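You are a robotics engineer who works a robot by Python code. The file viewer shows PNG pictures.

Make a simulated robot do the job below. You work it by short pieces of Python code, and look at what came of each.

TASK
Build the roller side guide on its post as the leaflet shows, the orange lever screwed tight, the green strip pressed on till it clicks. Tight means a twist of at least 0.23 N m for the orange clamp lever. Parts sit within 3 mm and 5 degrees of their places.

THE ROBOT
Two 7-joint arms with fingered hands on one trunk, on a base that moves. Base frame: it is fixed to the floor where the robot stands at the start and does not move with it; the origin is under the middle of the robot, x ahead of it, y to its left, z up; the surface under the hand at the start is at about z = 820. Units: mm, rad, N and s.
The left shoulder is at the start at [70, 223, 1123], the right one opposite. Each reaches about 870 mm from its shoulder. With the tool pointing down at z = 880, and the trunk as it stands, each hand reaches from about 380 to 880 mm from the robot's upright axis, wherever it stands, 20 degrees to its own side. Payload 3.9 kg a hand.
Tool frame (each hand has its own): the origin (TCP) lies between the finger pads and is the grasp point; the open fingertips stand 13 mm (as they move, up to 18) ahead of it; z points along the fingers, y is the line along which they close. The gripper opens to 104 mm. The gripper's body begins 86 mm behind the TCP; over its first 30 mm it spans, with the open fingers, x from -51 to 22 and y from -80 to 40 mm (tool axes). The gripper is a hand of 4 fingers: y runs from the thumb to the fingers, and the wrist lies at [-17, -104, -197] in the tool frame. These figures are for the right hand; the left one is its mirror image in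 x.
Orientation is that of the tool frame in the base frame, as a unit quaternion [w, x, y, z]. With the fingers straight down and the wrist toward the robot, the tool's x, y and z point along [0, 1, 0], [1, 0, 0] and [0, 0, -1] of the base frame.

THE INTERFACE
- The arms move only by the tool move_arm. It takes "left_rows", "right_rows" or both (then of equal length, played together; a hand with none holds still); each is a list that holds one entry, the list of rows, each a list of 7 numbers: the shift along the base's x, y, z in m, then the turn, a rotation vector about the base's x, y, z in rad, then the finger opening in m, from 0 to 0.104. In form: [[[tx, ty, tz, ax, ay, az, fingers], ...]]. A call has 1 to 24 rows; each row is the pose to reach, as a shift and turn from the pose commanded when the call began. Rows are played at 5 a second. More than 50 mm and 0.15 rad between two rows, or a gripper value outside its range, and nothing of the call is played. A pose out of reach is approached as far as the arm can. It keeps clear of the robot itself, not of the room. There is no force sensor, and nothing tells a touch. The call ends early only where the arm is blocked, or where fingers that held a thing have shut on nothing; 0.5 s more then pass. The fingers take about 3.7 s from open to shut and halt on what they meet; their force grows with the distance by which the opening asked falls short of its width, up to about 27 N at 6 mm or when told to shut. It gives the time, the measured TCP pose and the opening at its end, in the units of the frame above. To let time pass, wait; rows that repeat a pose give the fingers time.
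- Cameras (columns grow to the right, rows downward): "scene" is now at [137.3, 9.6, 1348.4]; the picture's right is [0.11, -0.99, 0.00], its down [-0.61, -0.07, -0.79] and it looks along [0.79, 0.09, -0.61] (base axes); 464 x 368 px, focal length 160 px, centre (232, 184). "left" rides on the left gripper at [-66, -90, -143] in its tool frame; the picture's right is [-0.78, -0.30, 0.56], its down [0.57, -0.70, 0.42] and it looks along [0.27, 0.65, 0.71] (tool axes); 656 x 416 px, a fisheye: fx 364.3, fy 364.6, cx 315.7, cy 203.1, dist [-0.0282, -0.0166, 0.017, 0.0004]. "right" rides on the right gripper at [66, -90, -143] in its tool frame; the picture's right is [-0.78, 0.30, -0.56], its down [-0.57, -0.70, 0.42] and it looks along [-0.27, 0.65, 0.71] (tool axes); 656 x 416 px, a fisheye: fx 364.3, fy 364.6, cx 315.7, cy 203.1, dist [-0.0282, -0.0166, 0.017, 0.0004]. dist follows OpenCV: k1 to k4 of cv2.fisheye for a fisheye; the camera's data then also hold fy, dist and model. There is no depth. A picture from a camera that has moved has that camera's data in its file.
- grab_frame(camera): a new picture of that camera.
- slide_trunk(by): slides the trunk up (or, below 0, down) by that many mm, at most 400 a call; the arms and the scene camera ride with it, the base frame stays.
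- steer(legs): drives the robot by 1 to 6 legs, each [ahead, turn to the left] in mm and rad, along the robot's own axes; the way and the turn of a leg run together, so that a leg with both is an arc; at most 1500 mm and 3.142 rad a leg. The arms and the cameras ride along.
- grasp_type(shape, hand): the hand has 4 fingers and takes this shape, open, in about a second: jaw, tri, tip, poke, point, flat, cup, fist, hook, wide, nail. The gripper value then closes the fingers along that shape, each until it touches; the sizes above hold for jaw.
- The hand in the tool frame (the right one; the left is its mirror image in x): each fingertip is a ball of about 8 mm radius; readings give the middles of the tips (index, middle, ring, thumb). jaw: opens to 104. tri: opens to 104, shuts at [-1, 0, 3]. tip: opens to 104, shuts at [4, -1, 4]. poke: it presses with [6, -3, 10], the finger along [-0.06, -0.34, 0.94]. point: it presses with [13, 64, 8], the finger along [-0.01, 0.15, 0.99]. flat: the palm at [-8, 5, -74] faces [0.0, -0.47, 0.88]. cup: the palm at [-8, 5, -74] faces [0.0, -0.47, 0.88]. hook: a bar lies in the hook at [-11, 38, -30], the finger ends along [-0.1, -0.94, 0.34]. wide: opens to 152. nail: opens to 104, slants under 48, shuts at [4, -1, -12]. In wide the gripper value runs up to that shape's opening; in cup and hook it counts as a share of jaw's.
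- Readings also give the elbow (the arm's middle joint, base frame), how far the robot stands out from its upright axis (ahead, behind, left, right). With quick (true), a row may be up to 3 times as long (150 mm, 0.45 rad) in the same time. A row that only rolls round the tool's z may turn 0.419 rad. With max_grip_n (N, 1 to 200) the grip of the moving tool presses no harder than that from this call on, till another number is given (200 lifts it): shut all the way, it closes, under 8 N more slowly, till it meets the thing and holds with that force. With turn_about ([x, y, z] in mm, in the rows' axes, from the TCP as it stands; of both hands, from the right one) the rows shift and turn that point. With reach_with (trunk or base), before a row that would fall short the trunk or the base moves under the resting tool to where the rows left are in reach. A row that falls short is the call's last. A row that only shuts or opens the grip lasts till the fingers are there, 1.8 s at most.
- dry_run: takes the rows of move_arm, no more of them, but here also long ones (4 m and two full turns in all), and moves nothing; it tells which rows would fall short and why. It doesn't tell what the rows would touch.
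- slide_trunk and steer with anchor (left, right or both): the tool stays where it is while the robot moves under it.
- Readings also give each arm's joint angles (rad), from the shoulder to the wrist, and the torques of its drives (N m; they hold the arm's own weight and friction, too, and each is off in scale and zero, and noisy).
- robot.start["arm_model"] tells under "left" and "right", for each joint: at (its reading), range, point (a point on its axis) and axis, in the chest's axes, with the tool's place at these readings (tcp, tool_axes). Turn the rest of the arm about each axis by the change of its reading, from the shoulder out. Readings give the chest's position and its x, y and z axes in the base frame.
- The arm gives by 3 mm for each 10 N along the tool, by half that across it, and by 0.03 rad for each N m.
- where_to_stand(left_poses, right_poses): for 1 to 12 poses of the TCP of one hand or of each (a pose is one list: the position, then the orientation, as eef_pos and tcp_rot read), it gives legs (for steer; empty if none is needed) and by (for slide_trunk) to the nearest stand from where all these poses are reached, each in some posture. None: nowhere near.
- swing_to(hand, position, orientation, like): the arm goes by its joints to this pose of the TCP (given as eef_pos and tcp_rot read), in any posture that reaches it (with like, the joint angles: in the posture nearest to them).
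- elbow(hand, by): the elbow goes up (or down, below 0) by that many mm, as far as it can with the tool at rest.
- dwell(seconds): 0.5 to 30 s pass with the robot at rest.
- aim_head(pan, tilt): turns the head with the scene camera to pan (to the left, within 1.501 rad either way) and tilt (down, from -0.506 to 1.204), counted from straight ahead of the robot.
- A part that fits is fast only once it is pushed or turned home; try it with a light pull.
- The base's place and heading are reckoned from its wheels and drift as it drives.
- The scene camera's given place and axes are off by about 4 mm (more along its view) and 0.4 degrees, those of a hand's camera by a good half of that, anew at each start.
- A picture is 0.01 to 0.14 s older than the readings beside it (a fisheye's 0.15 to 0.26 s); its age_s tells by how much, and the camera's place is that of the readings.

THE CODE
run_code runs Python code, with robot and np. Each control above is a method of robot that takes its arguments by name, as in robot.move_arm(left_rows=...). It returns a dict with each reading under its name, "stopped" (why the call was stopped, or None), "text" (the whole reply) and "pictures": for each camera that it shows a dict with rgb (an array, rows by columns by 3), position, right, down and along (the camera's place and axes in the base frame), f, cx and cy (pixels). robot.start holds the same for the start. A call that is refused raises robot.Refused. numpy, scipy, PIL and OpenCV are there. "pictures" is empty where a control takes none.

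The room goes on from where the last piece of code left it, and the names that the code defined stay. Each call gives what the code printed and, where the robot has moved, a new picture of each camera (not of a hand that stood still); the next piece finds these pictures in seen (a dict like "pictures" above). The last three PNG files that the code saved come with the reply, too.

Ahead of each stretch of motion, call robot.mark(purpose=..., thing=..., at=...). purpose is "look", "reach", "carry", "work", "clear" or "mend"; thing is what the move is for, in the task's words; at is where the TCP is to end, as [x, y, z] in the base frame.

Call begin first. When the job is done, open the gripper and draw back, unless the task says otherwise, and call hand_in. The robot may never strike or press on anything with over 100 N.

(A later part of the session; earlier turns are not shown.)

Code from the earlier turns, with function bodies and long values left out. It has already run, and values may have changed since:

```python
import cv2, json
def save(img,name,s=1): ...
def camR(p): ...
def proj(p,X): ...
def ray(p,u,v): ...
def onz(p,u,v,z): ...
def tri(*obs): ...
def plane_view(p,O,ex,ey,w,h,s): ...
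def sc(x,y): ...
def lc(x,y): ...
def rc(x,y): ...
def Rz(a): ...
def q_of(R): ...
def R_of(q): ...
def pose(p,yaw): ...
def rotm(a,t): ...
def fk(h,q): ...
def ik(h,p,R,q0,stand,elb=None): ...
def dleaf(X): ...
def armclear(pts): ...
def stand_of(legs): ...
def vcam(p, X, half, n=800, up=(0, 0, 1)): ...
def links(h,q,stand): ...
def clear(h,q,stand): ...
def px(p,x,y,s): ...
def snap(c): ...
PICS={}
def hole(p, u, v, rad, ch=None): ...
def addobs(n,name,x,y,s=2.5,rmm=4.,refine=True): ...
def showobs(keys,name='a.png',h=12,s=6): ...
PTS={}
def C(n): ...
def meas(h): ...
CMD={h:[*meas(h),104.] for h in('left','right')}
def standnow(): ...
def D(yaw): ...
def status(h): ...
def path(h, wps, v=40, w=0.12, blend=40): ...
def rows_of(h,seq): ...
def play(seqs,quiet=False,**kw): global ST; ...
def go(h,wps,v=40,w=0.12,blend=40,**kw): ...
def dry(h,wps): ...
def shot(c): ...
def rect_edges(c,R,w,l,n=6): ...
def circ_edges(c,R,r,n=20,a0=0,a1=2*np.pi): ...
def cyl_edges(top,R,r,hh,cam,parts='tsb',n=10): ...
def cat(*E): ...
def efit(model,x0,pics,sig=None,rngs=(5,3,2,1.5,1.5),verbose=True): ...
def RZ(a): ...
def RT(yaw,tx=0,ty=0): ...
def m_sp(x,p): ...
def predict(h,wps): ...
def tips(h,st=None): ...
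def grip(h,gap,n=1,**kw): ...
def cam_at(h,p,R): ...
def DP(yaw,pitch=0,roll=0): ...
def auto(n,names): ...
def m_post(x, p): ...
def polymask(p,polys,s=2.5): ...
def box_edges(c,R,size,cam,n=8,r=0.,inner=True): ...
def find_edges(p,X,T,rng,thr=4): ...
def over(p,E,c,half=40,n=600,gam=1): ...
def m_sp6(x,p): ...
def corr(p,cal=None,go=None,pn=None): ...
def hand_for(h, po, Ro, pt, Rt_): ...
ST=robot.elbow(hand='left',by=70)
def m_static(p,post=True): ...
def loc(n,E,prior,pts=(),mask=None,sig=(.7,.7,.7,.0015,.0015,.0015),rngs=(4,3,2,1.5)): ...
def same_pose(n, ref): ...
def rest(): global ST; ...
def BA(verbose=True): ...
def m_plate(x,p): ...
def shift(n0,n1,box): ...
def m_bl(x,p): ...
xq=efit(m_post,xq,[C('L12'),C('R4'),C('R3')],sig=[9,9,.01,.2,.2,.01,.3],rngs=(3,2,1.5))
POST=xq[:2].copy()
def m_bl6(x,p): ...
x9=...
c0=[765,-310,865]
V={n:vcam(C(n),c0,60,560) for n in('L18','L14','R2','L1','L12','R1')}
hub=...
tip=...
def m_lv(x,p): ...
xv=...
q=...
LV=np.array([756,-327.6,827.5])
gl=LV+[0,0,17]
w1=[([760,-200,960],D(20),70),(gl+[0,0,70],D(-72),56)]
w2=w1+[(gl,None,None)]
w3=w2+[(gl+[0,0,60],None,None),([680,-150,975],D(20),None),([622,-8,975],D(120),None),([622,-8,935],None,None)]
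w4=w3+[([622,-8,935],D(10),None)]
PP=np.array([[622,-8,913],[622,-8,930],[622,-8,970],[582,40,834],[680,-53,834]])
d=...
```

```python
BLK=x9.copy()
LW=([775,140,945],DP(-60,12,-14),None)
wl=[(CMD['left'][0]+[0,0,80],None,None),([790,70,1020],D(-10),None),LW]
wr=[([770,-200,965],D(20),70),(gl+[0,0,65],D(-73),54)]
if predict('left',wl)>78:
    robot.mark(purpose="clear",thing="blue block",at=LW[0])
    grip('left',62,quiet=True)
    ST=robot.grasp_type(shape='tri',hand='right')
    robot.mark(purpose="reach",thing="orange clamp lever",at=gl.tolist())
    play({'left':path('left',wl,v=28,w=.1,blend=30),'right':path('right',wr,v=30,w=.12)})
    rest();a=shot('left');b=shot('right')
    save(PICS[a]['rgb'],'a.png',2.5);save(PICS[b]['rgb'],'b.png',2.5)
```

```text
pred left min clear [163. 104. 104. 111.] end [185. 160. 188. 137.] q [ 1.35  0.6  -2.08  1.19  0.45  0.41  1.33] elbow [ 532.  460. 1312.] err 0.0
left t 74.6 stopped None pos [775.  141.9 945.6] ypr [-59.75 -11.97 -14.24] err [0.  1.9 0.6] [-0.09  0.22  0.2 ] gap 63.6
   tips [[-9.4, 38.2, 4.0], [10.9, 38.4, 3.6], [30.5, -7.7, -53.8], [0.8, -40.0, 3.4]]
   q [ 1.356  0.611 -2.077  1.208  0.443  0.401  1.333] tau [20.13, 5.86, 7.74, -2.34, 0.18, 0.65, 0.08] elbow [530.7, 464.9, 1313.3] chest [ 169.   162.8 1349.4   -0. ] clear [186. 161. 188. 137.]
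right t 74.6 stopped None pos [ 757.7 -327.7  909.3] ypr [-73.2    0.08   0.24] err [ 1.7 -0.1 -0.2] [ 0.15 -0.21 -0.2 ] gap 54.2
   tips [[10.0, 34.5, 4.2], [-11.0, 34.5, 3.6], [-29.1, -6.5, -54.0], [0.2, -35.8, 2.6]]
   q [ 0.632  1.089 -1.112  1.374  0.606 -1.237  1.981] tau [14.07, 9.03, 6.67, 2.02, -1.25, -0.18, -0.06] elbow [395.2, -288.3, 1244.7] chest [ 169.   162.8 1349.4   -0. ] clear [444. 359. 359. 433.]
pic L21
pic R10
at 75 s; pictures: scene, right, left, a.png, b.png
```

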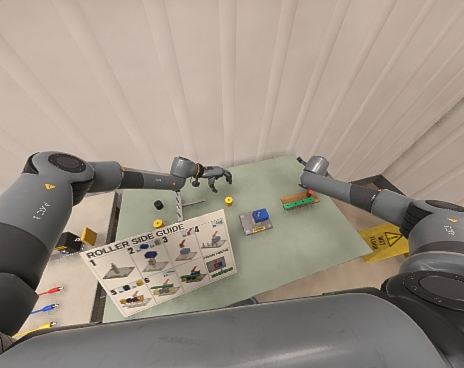

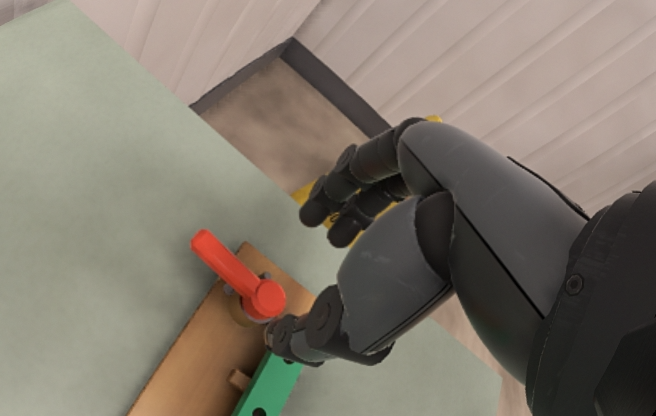

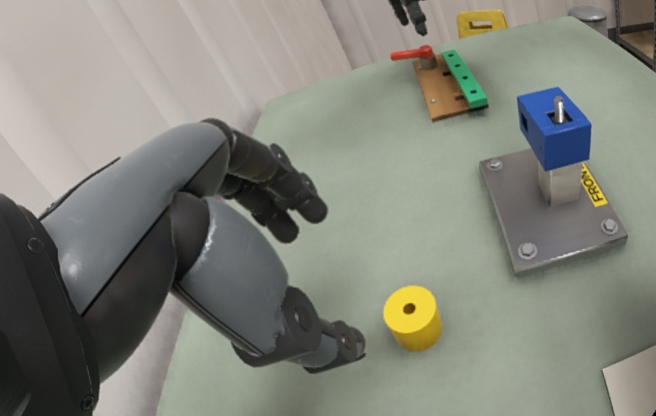

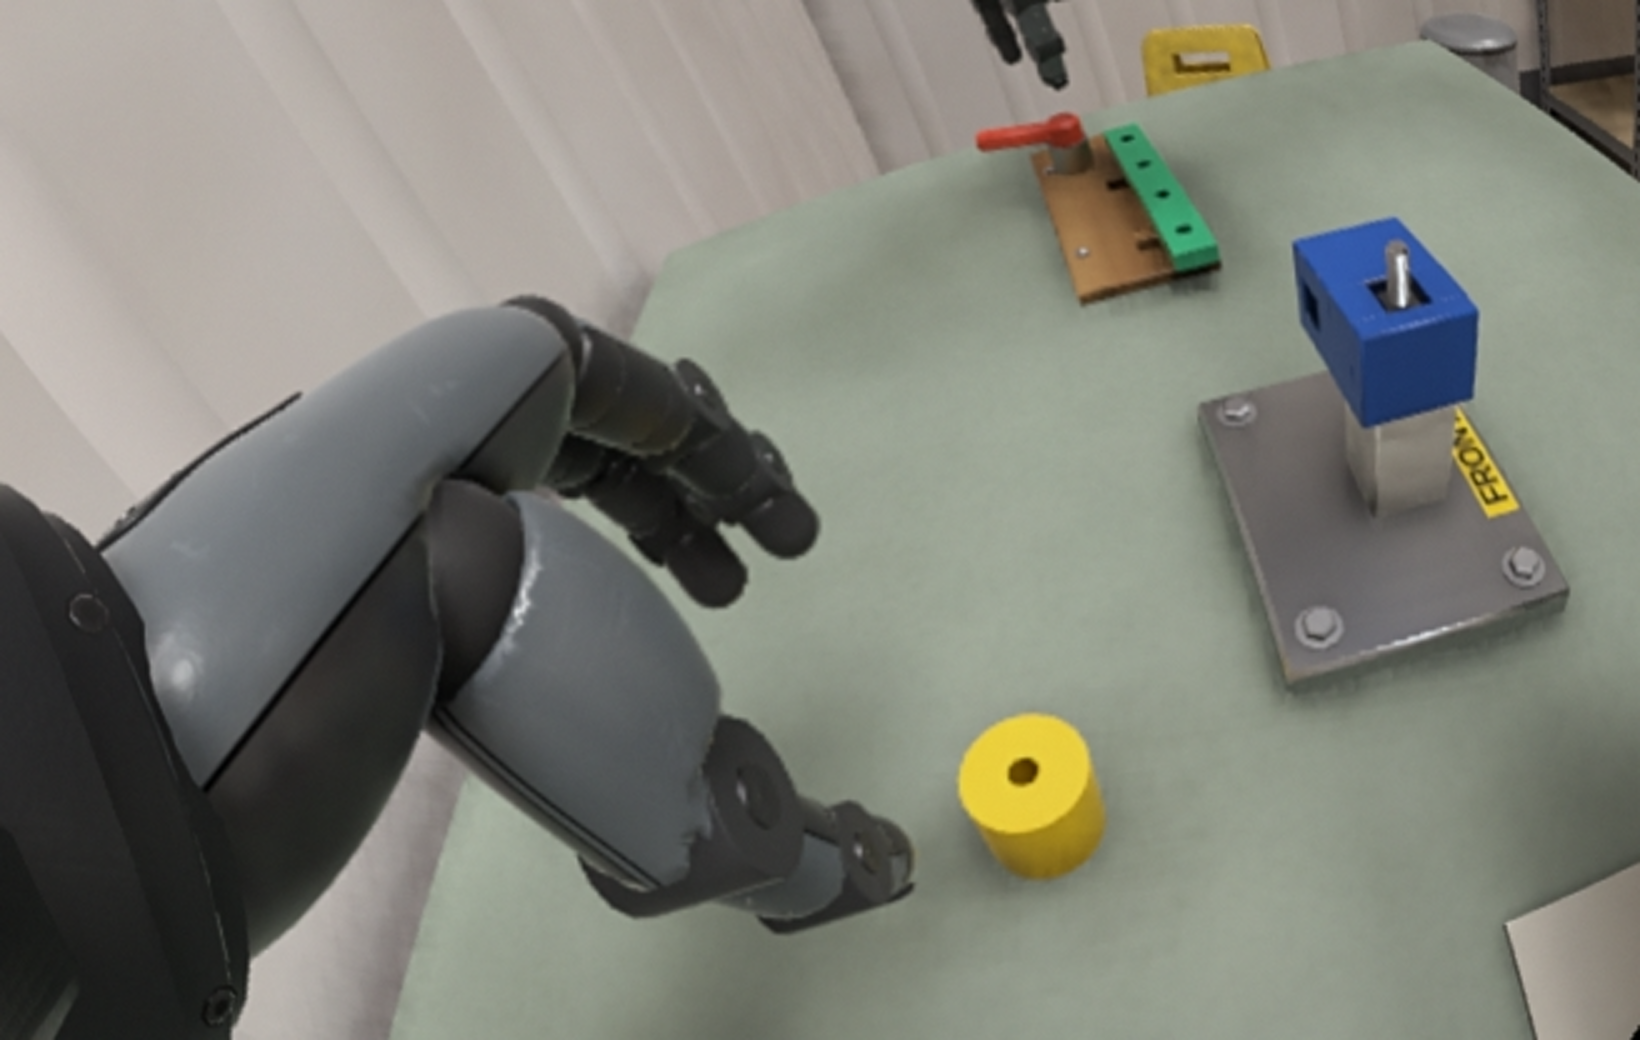

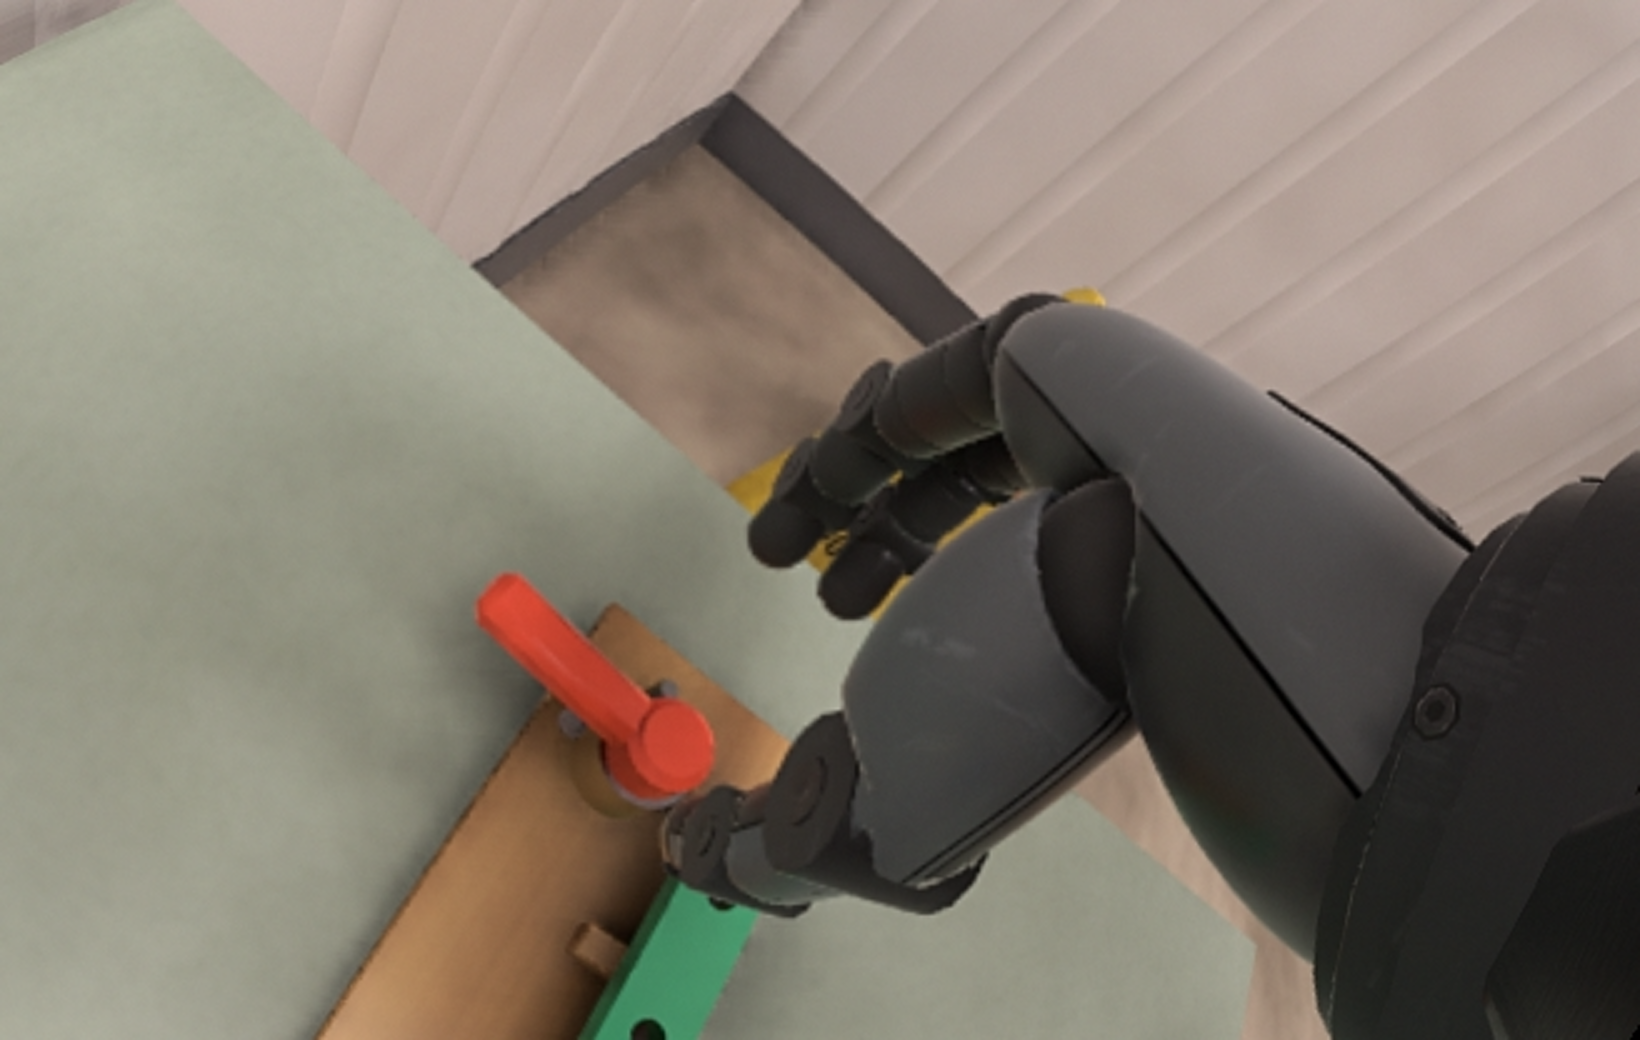

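```python
def m_st2(p): return cat(m_static(p,False),m_bl6(BLK,p))
LWN=a;loc(a,lambda p:m_static(p,False),np.zeros(6),['s1','s2','s3','s4','y1'])
BLK=efit(m_bl6,BLK,[C(a),C('R9')],sig=[99,99,99,9,9,9,.3,.3,.5,.2,.4,.5],rngs=(3,2,1.5,1.5))
print(proj(C(b),PTS['s2']),hole(PICS[b],259,413,5))
def m_lv(x,p):
    # bottom centre, yaw of the handle, tilts, collar r,h, hub r, hub top
    R=RT(*x[3:6]);z=R[:,2];b=x[:3];cam=p['position'];l=R.T@(cam-b);a_=np.arctan2(l[1],l[0])
    Rh=R@rotm([0,1,0],-np.radians(x[10]))
    hb=box_edges(b+z*x[11]+Rh[:,0]*(x[12]+14)/2,Rh,[x[12]-14,x[13],x[14]],cam,n=8,r=3,inner=False)
    keep=((hb[0]-b)@R[:,0]>16)[:,None]
    return cat(cyl_edges(b+z*x[7],R,x[6],x[7],cam,'sb',8),cyl_edges(b+z*x[9],R,x[8],x[9]-x[7],cam,'sb',5),circ_edges(b+z*(x[9]+1),R,x[8]-.5,12,a_+1.7,a_+4.6),(hb[0],hb[1]*keep))
ps=[polymask(C(b),[[(660,810),(720,780),(850,700),(1000,900),(700,910),(660,870)]]),C(a),C('L18'),C('L12')]
xv=efit(m_lv,[*LV,11,0,0,13.6,20,12,33,10,27,56,14,10],ps,sig=[9,9,9,9,.01,.01,1,2,1,2,5,3,3,2,2],rngs=(4,3,2,1.5,1.5))
save(np.hstack([over(p,m_lv(xv,p),xv[:3]+[15,0,20],50,550) for p in ps[:3]]),'a.png')
save(over(C(a),cat(m_st2(C(a)),m_post(xq,C(a))),[*POST,890],70,800),'b.png')
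```

```text
loc L21 [-2.3  -0.11 -0.16] [0.7 1.7 1.3] med 0.39 77 [[-1.1, 0.2], [-1.1, 0.1], [-0.9, -0.0], [-0.9, -0.1], [-2.1, -0.1]]
fit [622.    -7.81 877.6   10.74   0.11  -0.05  43.34  61.71  35.79  12.94  27.72  17.32] sd [0.14 0.2  0.18 0.2  0.28 0.33 0.14 0.25 0.22 0.17 0.34 0.36] med px 0.38 n 201
[224.021 470.5  ] (258.01011179608065, 416.38857584231454)
fit [ 754.89 -326.35  828.61   10.76   -0.     -0.     13.58   19.19   12.05   32.91    9.44   27.33   57.29   13.58   10.11] sd [0.09 0.13 0.26 0.27 0.01 0.01 0.1  0.33 0.11 0.31 0.61 0.42 0.13 0.31 0.48] med px 0.30 n 345
at 75 s; pictures: a.png, b.png
```

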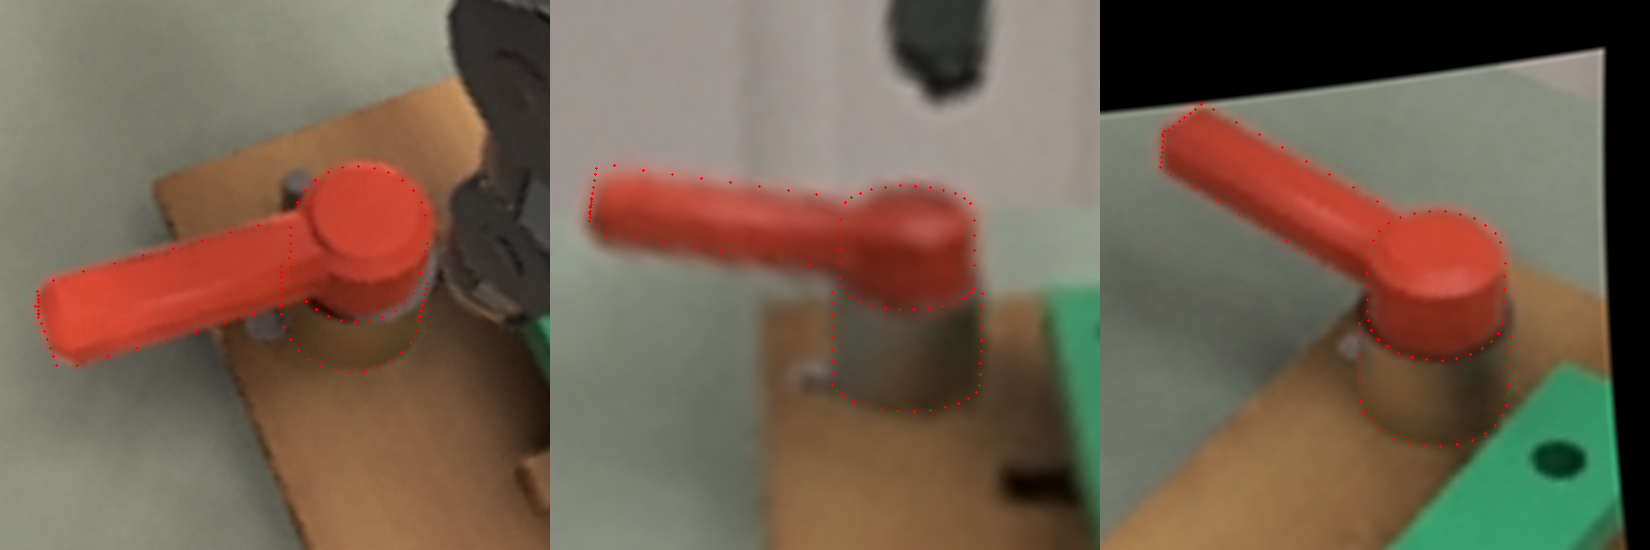

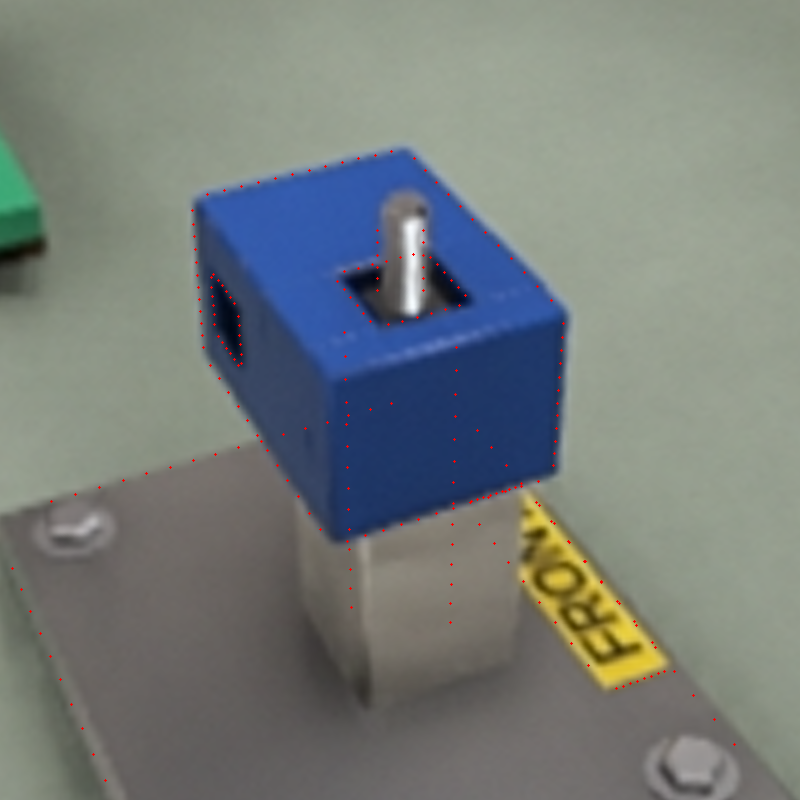

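```python
b2=shot('right')
V={n:vcam(C(n),[757,-335,838],28,550) for n in(b,b2,a,'L18','R2','L1')}
save(np.vstack([np.hstack([V[n]['rgb'] for n in(b,b2,a)]),np.hstack([V[n]['rgb'] for n in('L18','R2','L1')])]),'a.png')
for z in(829,835,840,848,855): print(z,onz(*px(C(b),665,690,2.5),z),onz(*px(C(b),570,724,2.5),z))
```

```text
pic R11
829 [ 759.409 -355.77   829.   ] [ 771.726 -325.693  829.   ]
835 [ 760.265 -352.182  835.   ] [ 772.256 -322.901  835.   ]
840 [ 760.979 -349.192  840.   ] [ 772.697 -320.575  840.   ]
848 [ 762.12  -344.408  848.   ] [ 773.404 -316.853  848.   ]
855 [ 763.119 -340.222  855.   ] [ 774.023 -313.596  855.   ]
at 75 s; pictures: a.png
```

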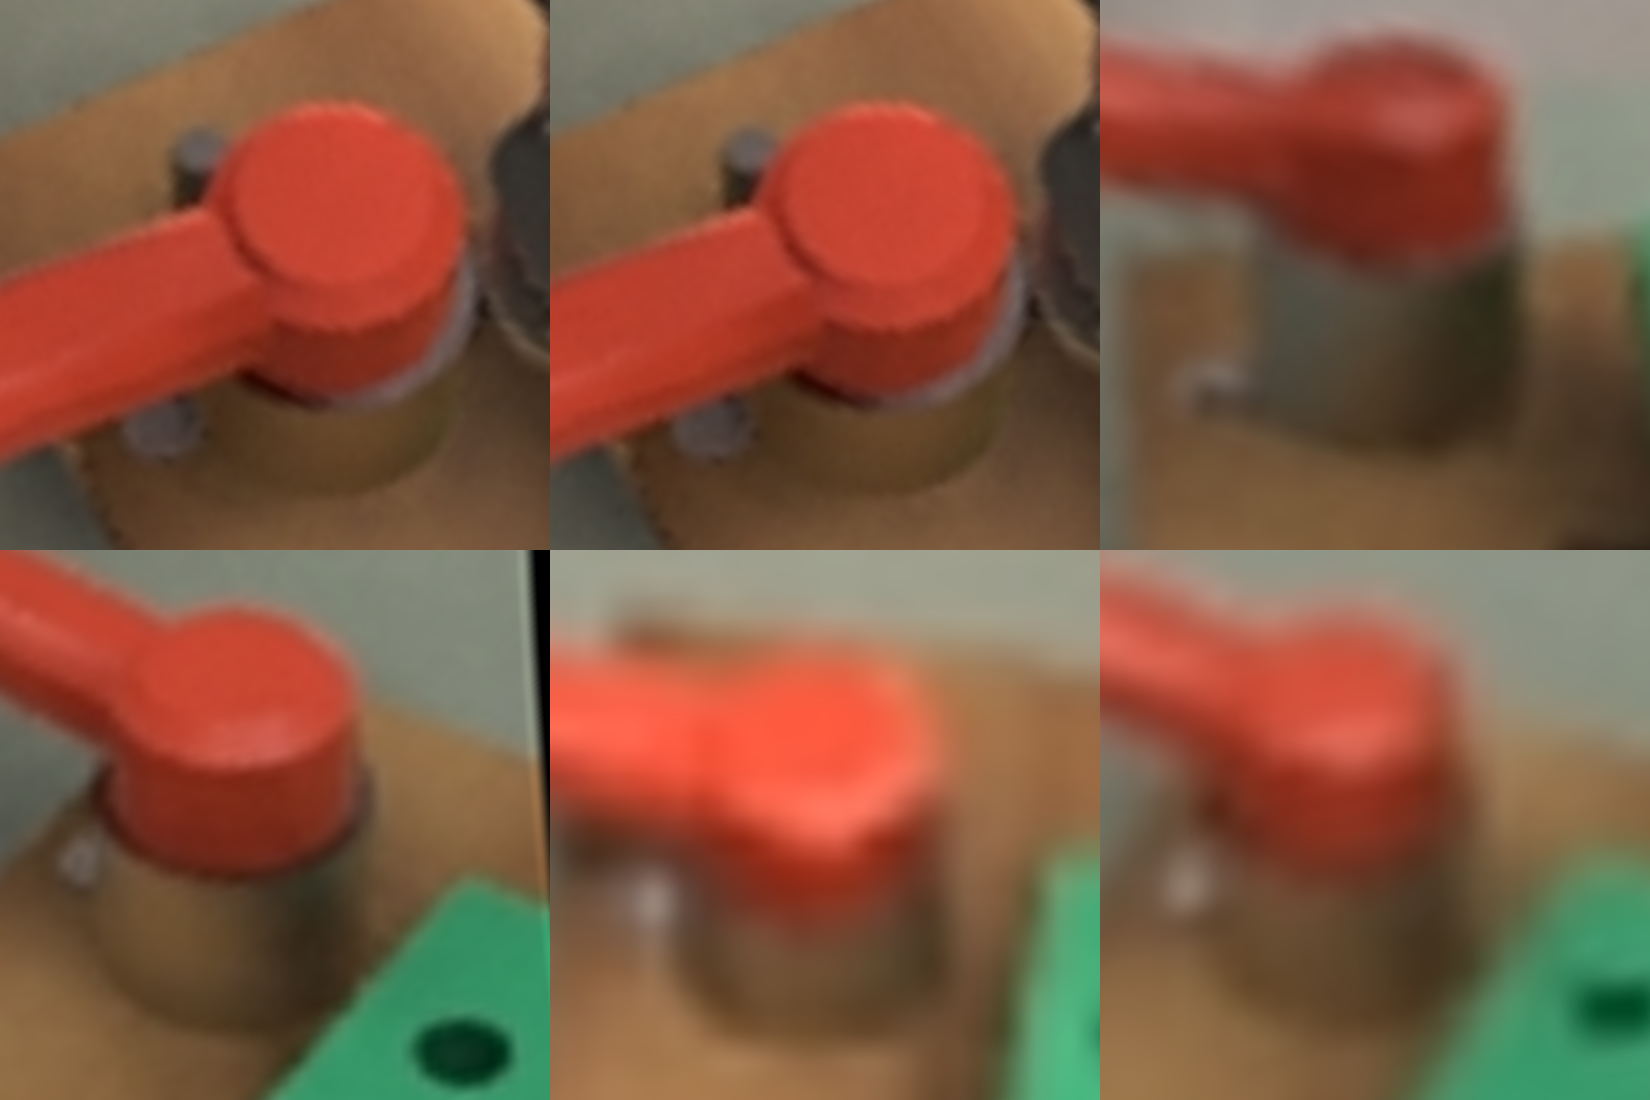

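```python
cand=np.array([onz(V[b],200,152,z) for z in(835,840,845,850,855)]);print(cand)
T=[]
for n in(b,a,'L18','L20','R2','L1'):
    v=vcam(C(n),[757,-335,838],28,550);im=v['rgb'].copy()
    for X in cand:
        u=proj(v,X);u0=proj(v,[X[0],X[1],829]);cv2.circle(im,tuple(u.round().astype(int)),3,(0,255,255),1);cv2.circle(im,tuple(u0.round().astype(int)),2,(0,0,255),1)
    T.append(im)
save(np.vstack([np.hstack(T[:3]),np.hstack(T[3:])]),'a.png')
```

```text
[[ 759.821 -353.159  835.   ]
 [ 760.545 -350.147  840.   ]
 [ 761.268 -347.135  845.   ]
 [ 761.992 -344.123  850.   ]
 [ 762.715 -341.111  855.   ]]
at 75 s; pictures: a.png
```

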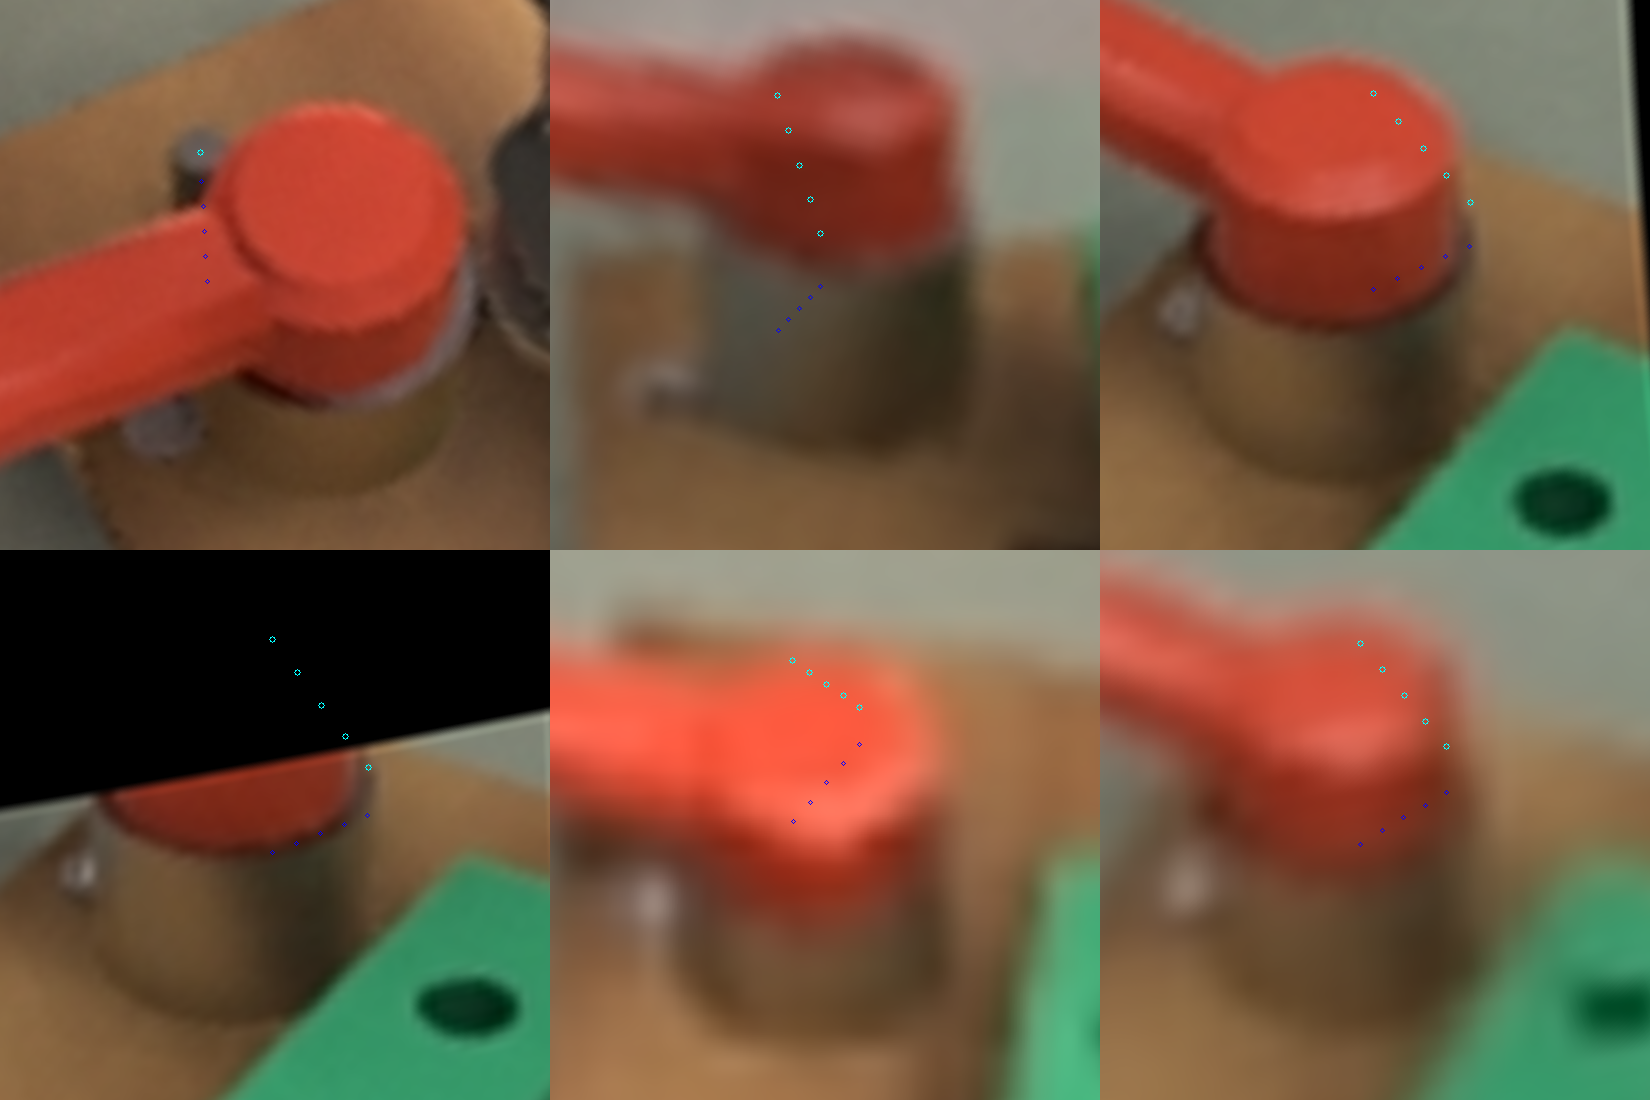

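```python
def tipov(p,h,st,half=45,n=550):
    t=tips(h,st)[[0,1,3]];v=vcam(p,t[[0,1,2,2]].mean(0),half,n);im=(255*(v['rgb']/255.)**.65).astype(np.uint8)
    for X in t: cv2.circle(im,tuple(proj(v,X).round().astype(int)),int(7.5*v['f']/np.linalg.norm(X-p['position'])),(255,0,0),1)
    return im
save(np.vstack([np.hstack([tipov(C('L21'),'right',ST),tipov(C('R10'),'right',ST),tipov(C('L18'),'right',PICS['L18']['st'],75)]),np.hstack([tipov(C('R6'),'left',PICS['R6']['st']),tipov(C('R8'),'left',PICS['R8']['st']),tipov(C('L17'),'left',PICS['L17']['st'])])]),'a.png')
```

```text
at 75 s; pictures: a.png
```

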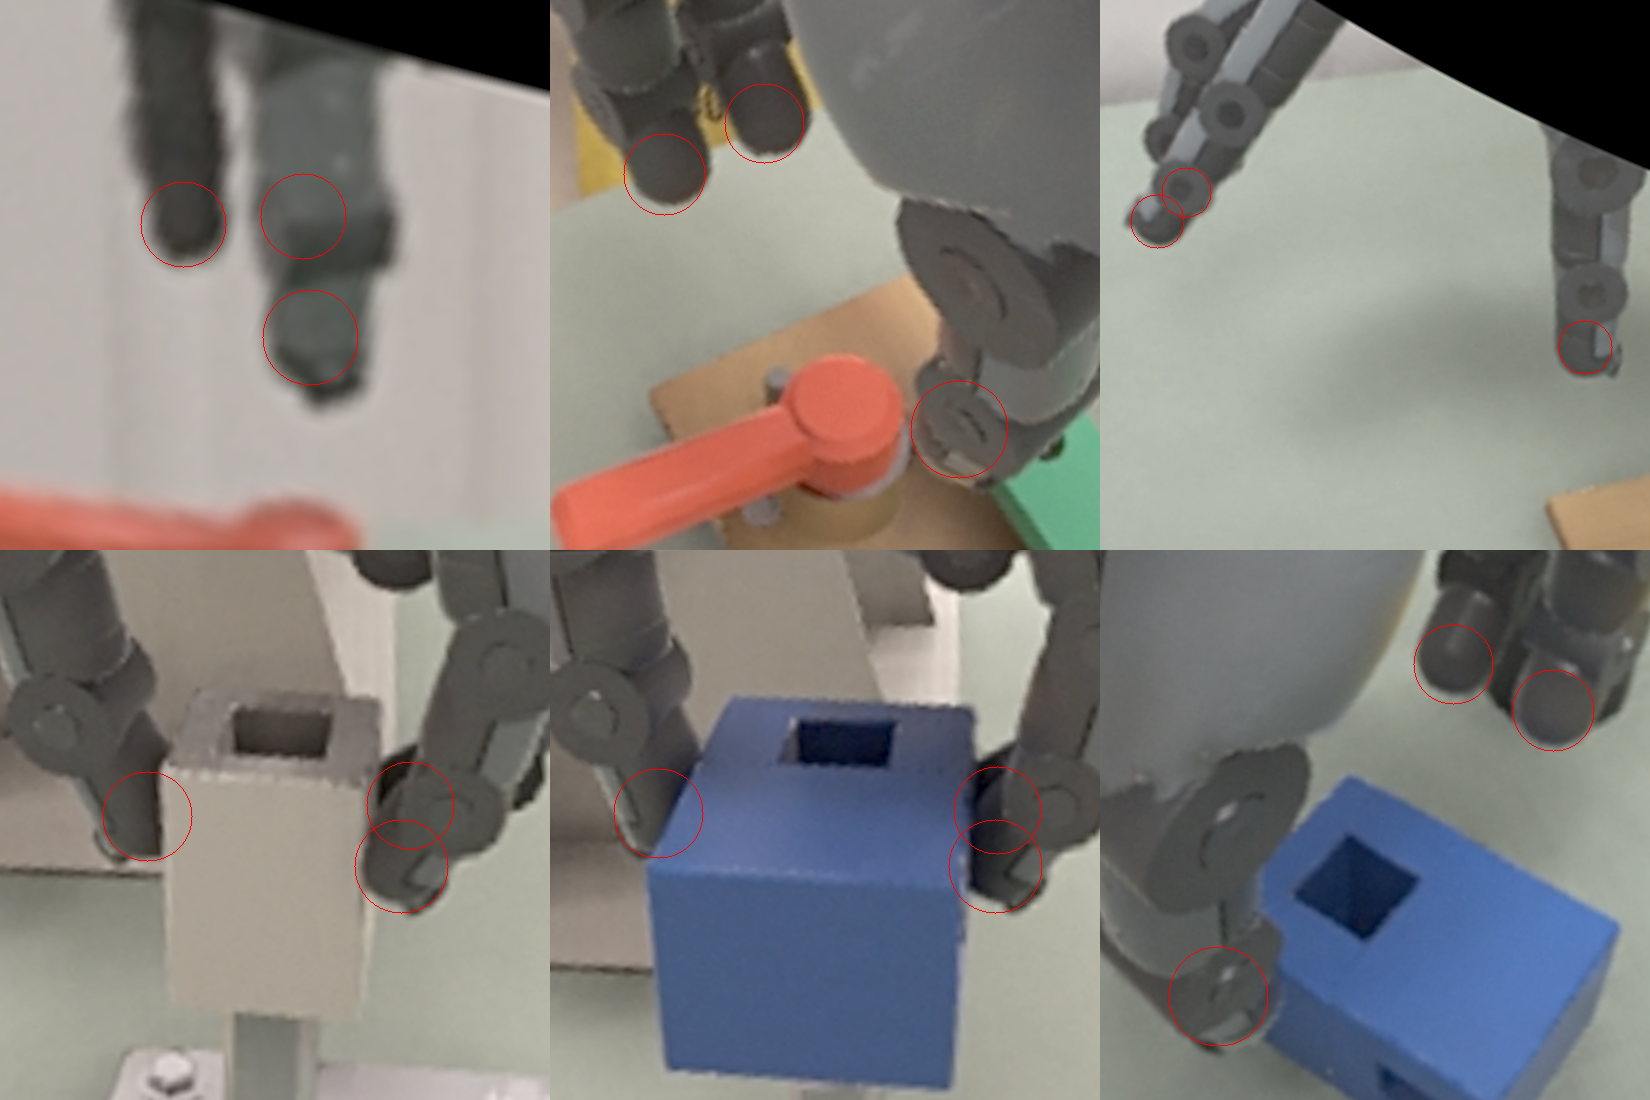

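```python
yg=-74
gl=np.array([xv[0],xv[1],858])-D(yg).apply([-.5,1.7,0])-[1.0,0,0]
robot.mark(purpose="reach",thing="orange clamp lever",at=gl.tolist())
go('right',[(gl+[0,0,20],D(yg),42),(gl,None,40)],v=14,blend=5,quiet=True)
grip('right',5,max_grip_n=14)
robot.mark(purpose="carry",thing="orange clamp lever",at=[*POST,945])
go('right',[(gl+[0,0,45],None,None)],v=14)
a=shot('left');b=shot('right')
xv2=xv.copy();xv2[2]+=45
save(np.hstack([over(C(n),m_lv(xv2,C(n)),xv2[:3]+[15,0,20],50,700) for n in(a,b)]),'a.png')
```

```text
right t 78.0 stopped None pos [ 753.4 -325.6  857.5] ypr [-73.9    0.21   0.15] err [-0.5 -1.  -0.5] [ 0.24 -0.08  0.1 ] gap 19.0
   tips [[8.0, 17.0, 4.9], [-10.7, 15.5, 3.6], [-30.4, -7.4, -59.0], [-0.7, -16.5, 2.5]]
   q [ 0.611  0.967 -1.143  1.208  0.552 -1.161  2.007] tau [14.54, 8.95, 6.24, 1.27, -1.37, -0.35, -0.03] elbow [400.3, -267.7, 1214.4] chest [ 169.1  162.7 1349.5   -0. ] clear [421. 359. 359. 438.]
right t 79.4 stopped None pos [ 754.4 -323.6  903.1] ypr [-73.79   0.1    0.13] err [0.5 1.  0.1] [ 0.13 -0.1   0.21] gap 18.9
   tips [[8.0, 17.0, 4.9], [-10.7, 15.5, 3.6], [-30.5, -4.8, -64.1], [-0.7, -16.5, 2.5]]
   q [ 0.627  1.075 -1.115  1.367  0.597 -1.244  2.   ] tau [14.63, 8.83, 7.54, 1.45, -1.4, -0.42, -0.13] elbow [395.4, -285.4, 1238.1] chest [ 168.8  162.  1350.3   -0. ] clear [441. 356. 356. 431.]
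pic L22
pic R12
at 79 s; pictures: scene, right, a.png
```

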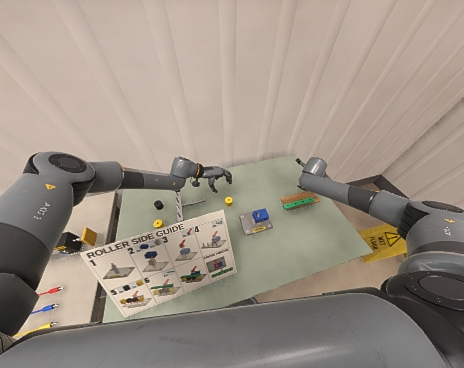

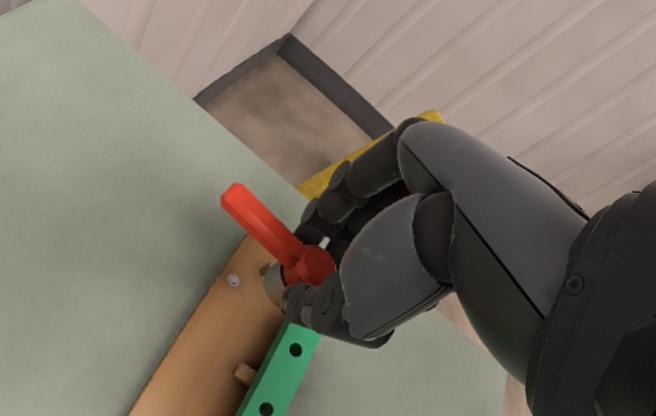

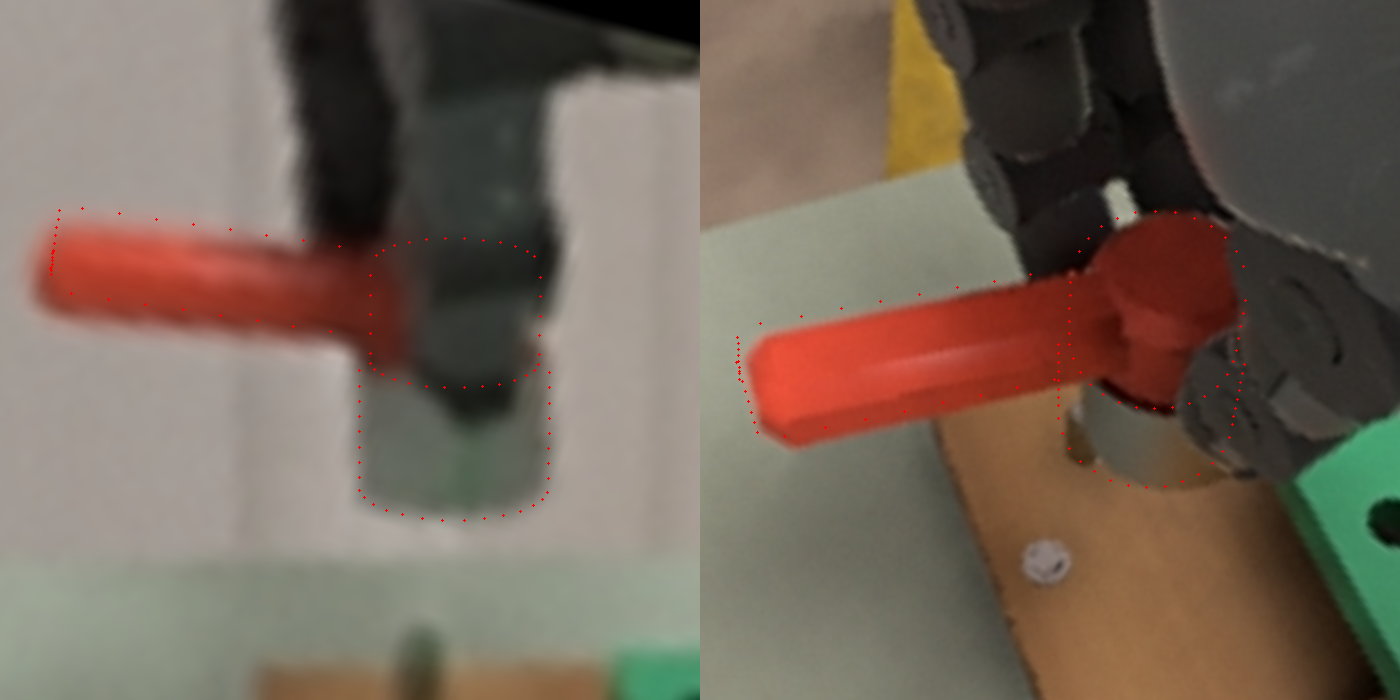

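```python
ys=140
hov=np.array([*POST,965])-D(ys).apply([-1.5,1.0,0])
wp=[([720,-230,975],D(0),None),([660,-100,985],D(80),None),(hov+[0,0,12],D(ys),None),(hov,None,None)]
predict('right',wp);predict('right',wp+[(hov-[0,0,20],None,None),(hov-[0,0,20],D(10),None)]);dry('right',wp)
go('right',wp,v=35,w=.13,blend=15);rest();a=shot('left');b=shot('right')
save(np.hstack([over(C(n),None,[*POST,935],65,800) for n in(a,b)]),'a.png');save(PICS[b]['rgb'],'b.png',2.5)
```

```text
pred right min clear [391. 236. 189. 278.] end [391. 236. 189. 278.] q [ 1.01  1.05 -1.28  1.73  2.01 -1.33 -1.73] elbow [ 456. -261. 1300.] err 0.0
pred right min clear [387. 194. 164. 113.] end [424. 194. 164. 113.] q [ 0.18  1.09 -0.94  2.22  0.14 -1.    1.13] elbow [ 298. -304. 1202.] err 0.0
right hand would fall short: row 20, 21, 22, 23, 24 (row 20: joint 6, 7 at its end (1 is at the shoulder); short by 6.0 mm and 2.583 rad; another posture of the arm reaches the last pose; with reach_with the robot looks for a place from which the rows are in reach)
right fingertips at the last pose, as now bent (base frame): [[604.0, -5.0, 961.0], [617.0, 9.0, 962.0], [645.0, 10.0, 1029.0], [634.0
right t 86.5 stopped None pos [622.6 -10.8 964.8] ypr [139.8   -0.01  -0.26] err [ 0.6 -1.3 -0.2] [ 0.2  -0.16 -0.2 ] gap 18.8
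   tips [[8.0, 17.0, 4.9], [-10.7, 15.5, 3.6], [-30.5, -4.8, -64.1], [-0.7, -16.5, 2.5]]
   q [ 1.058  1.063 -1.34   1.73   2.049 -1.3   -1.742] tau [15.72, 5.58, 8.16, 2.44, 0.08, -0.12, -0.06] elbow [458.7, -260.0, 1310.2] chest [ 169.7  161.  1347.2   -0. ] clear [394. 238. 191. 280.]
pic L23
pic R13
at 87 s; pictures: scene, right, a.png, b.png
```

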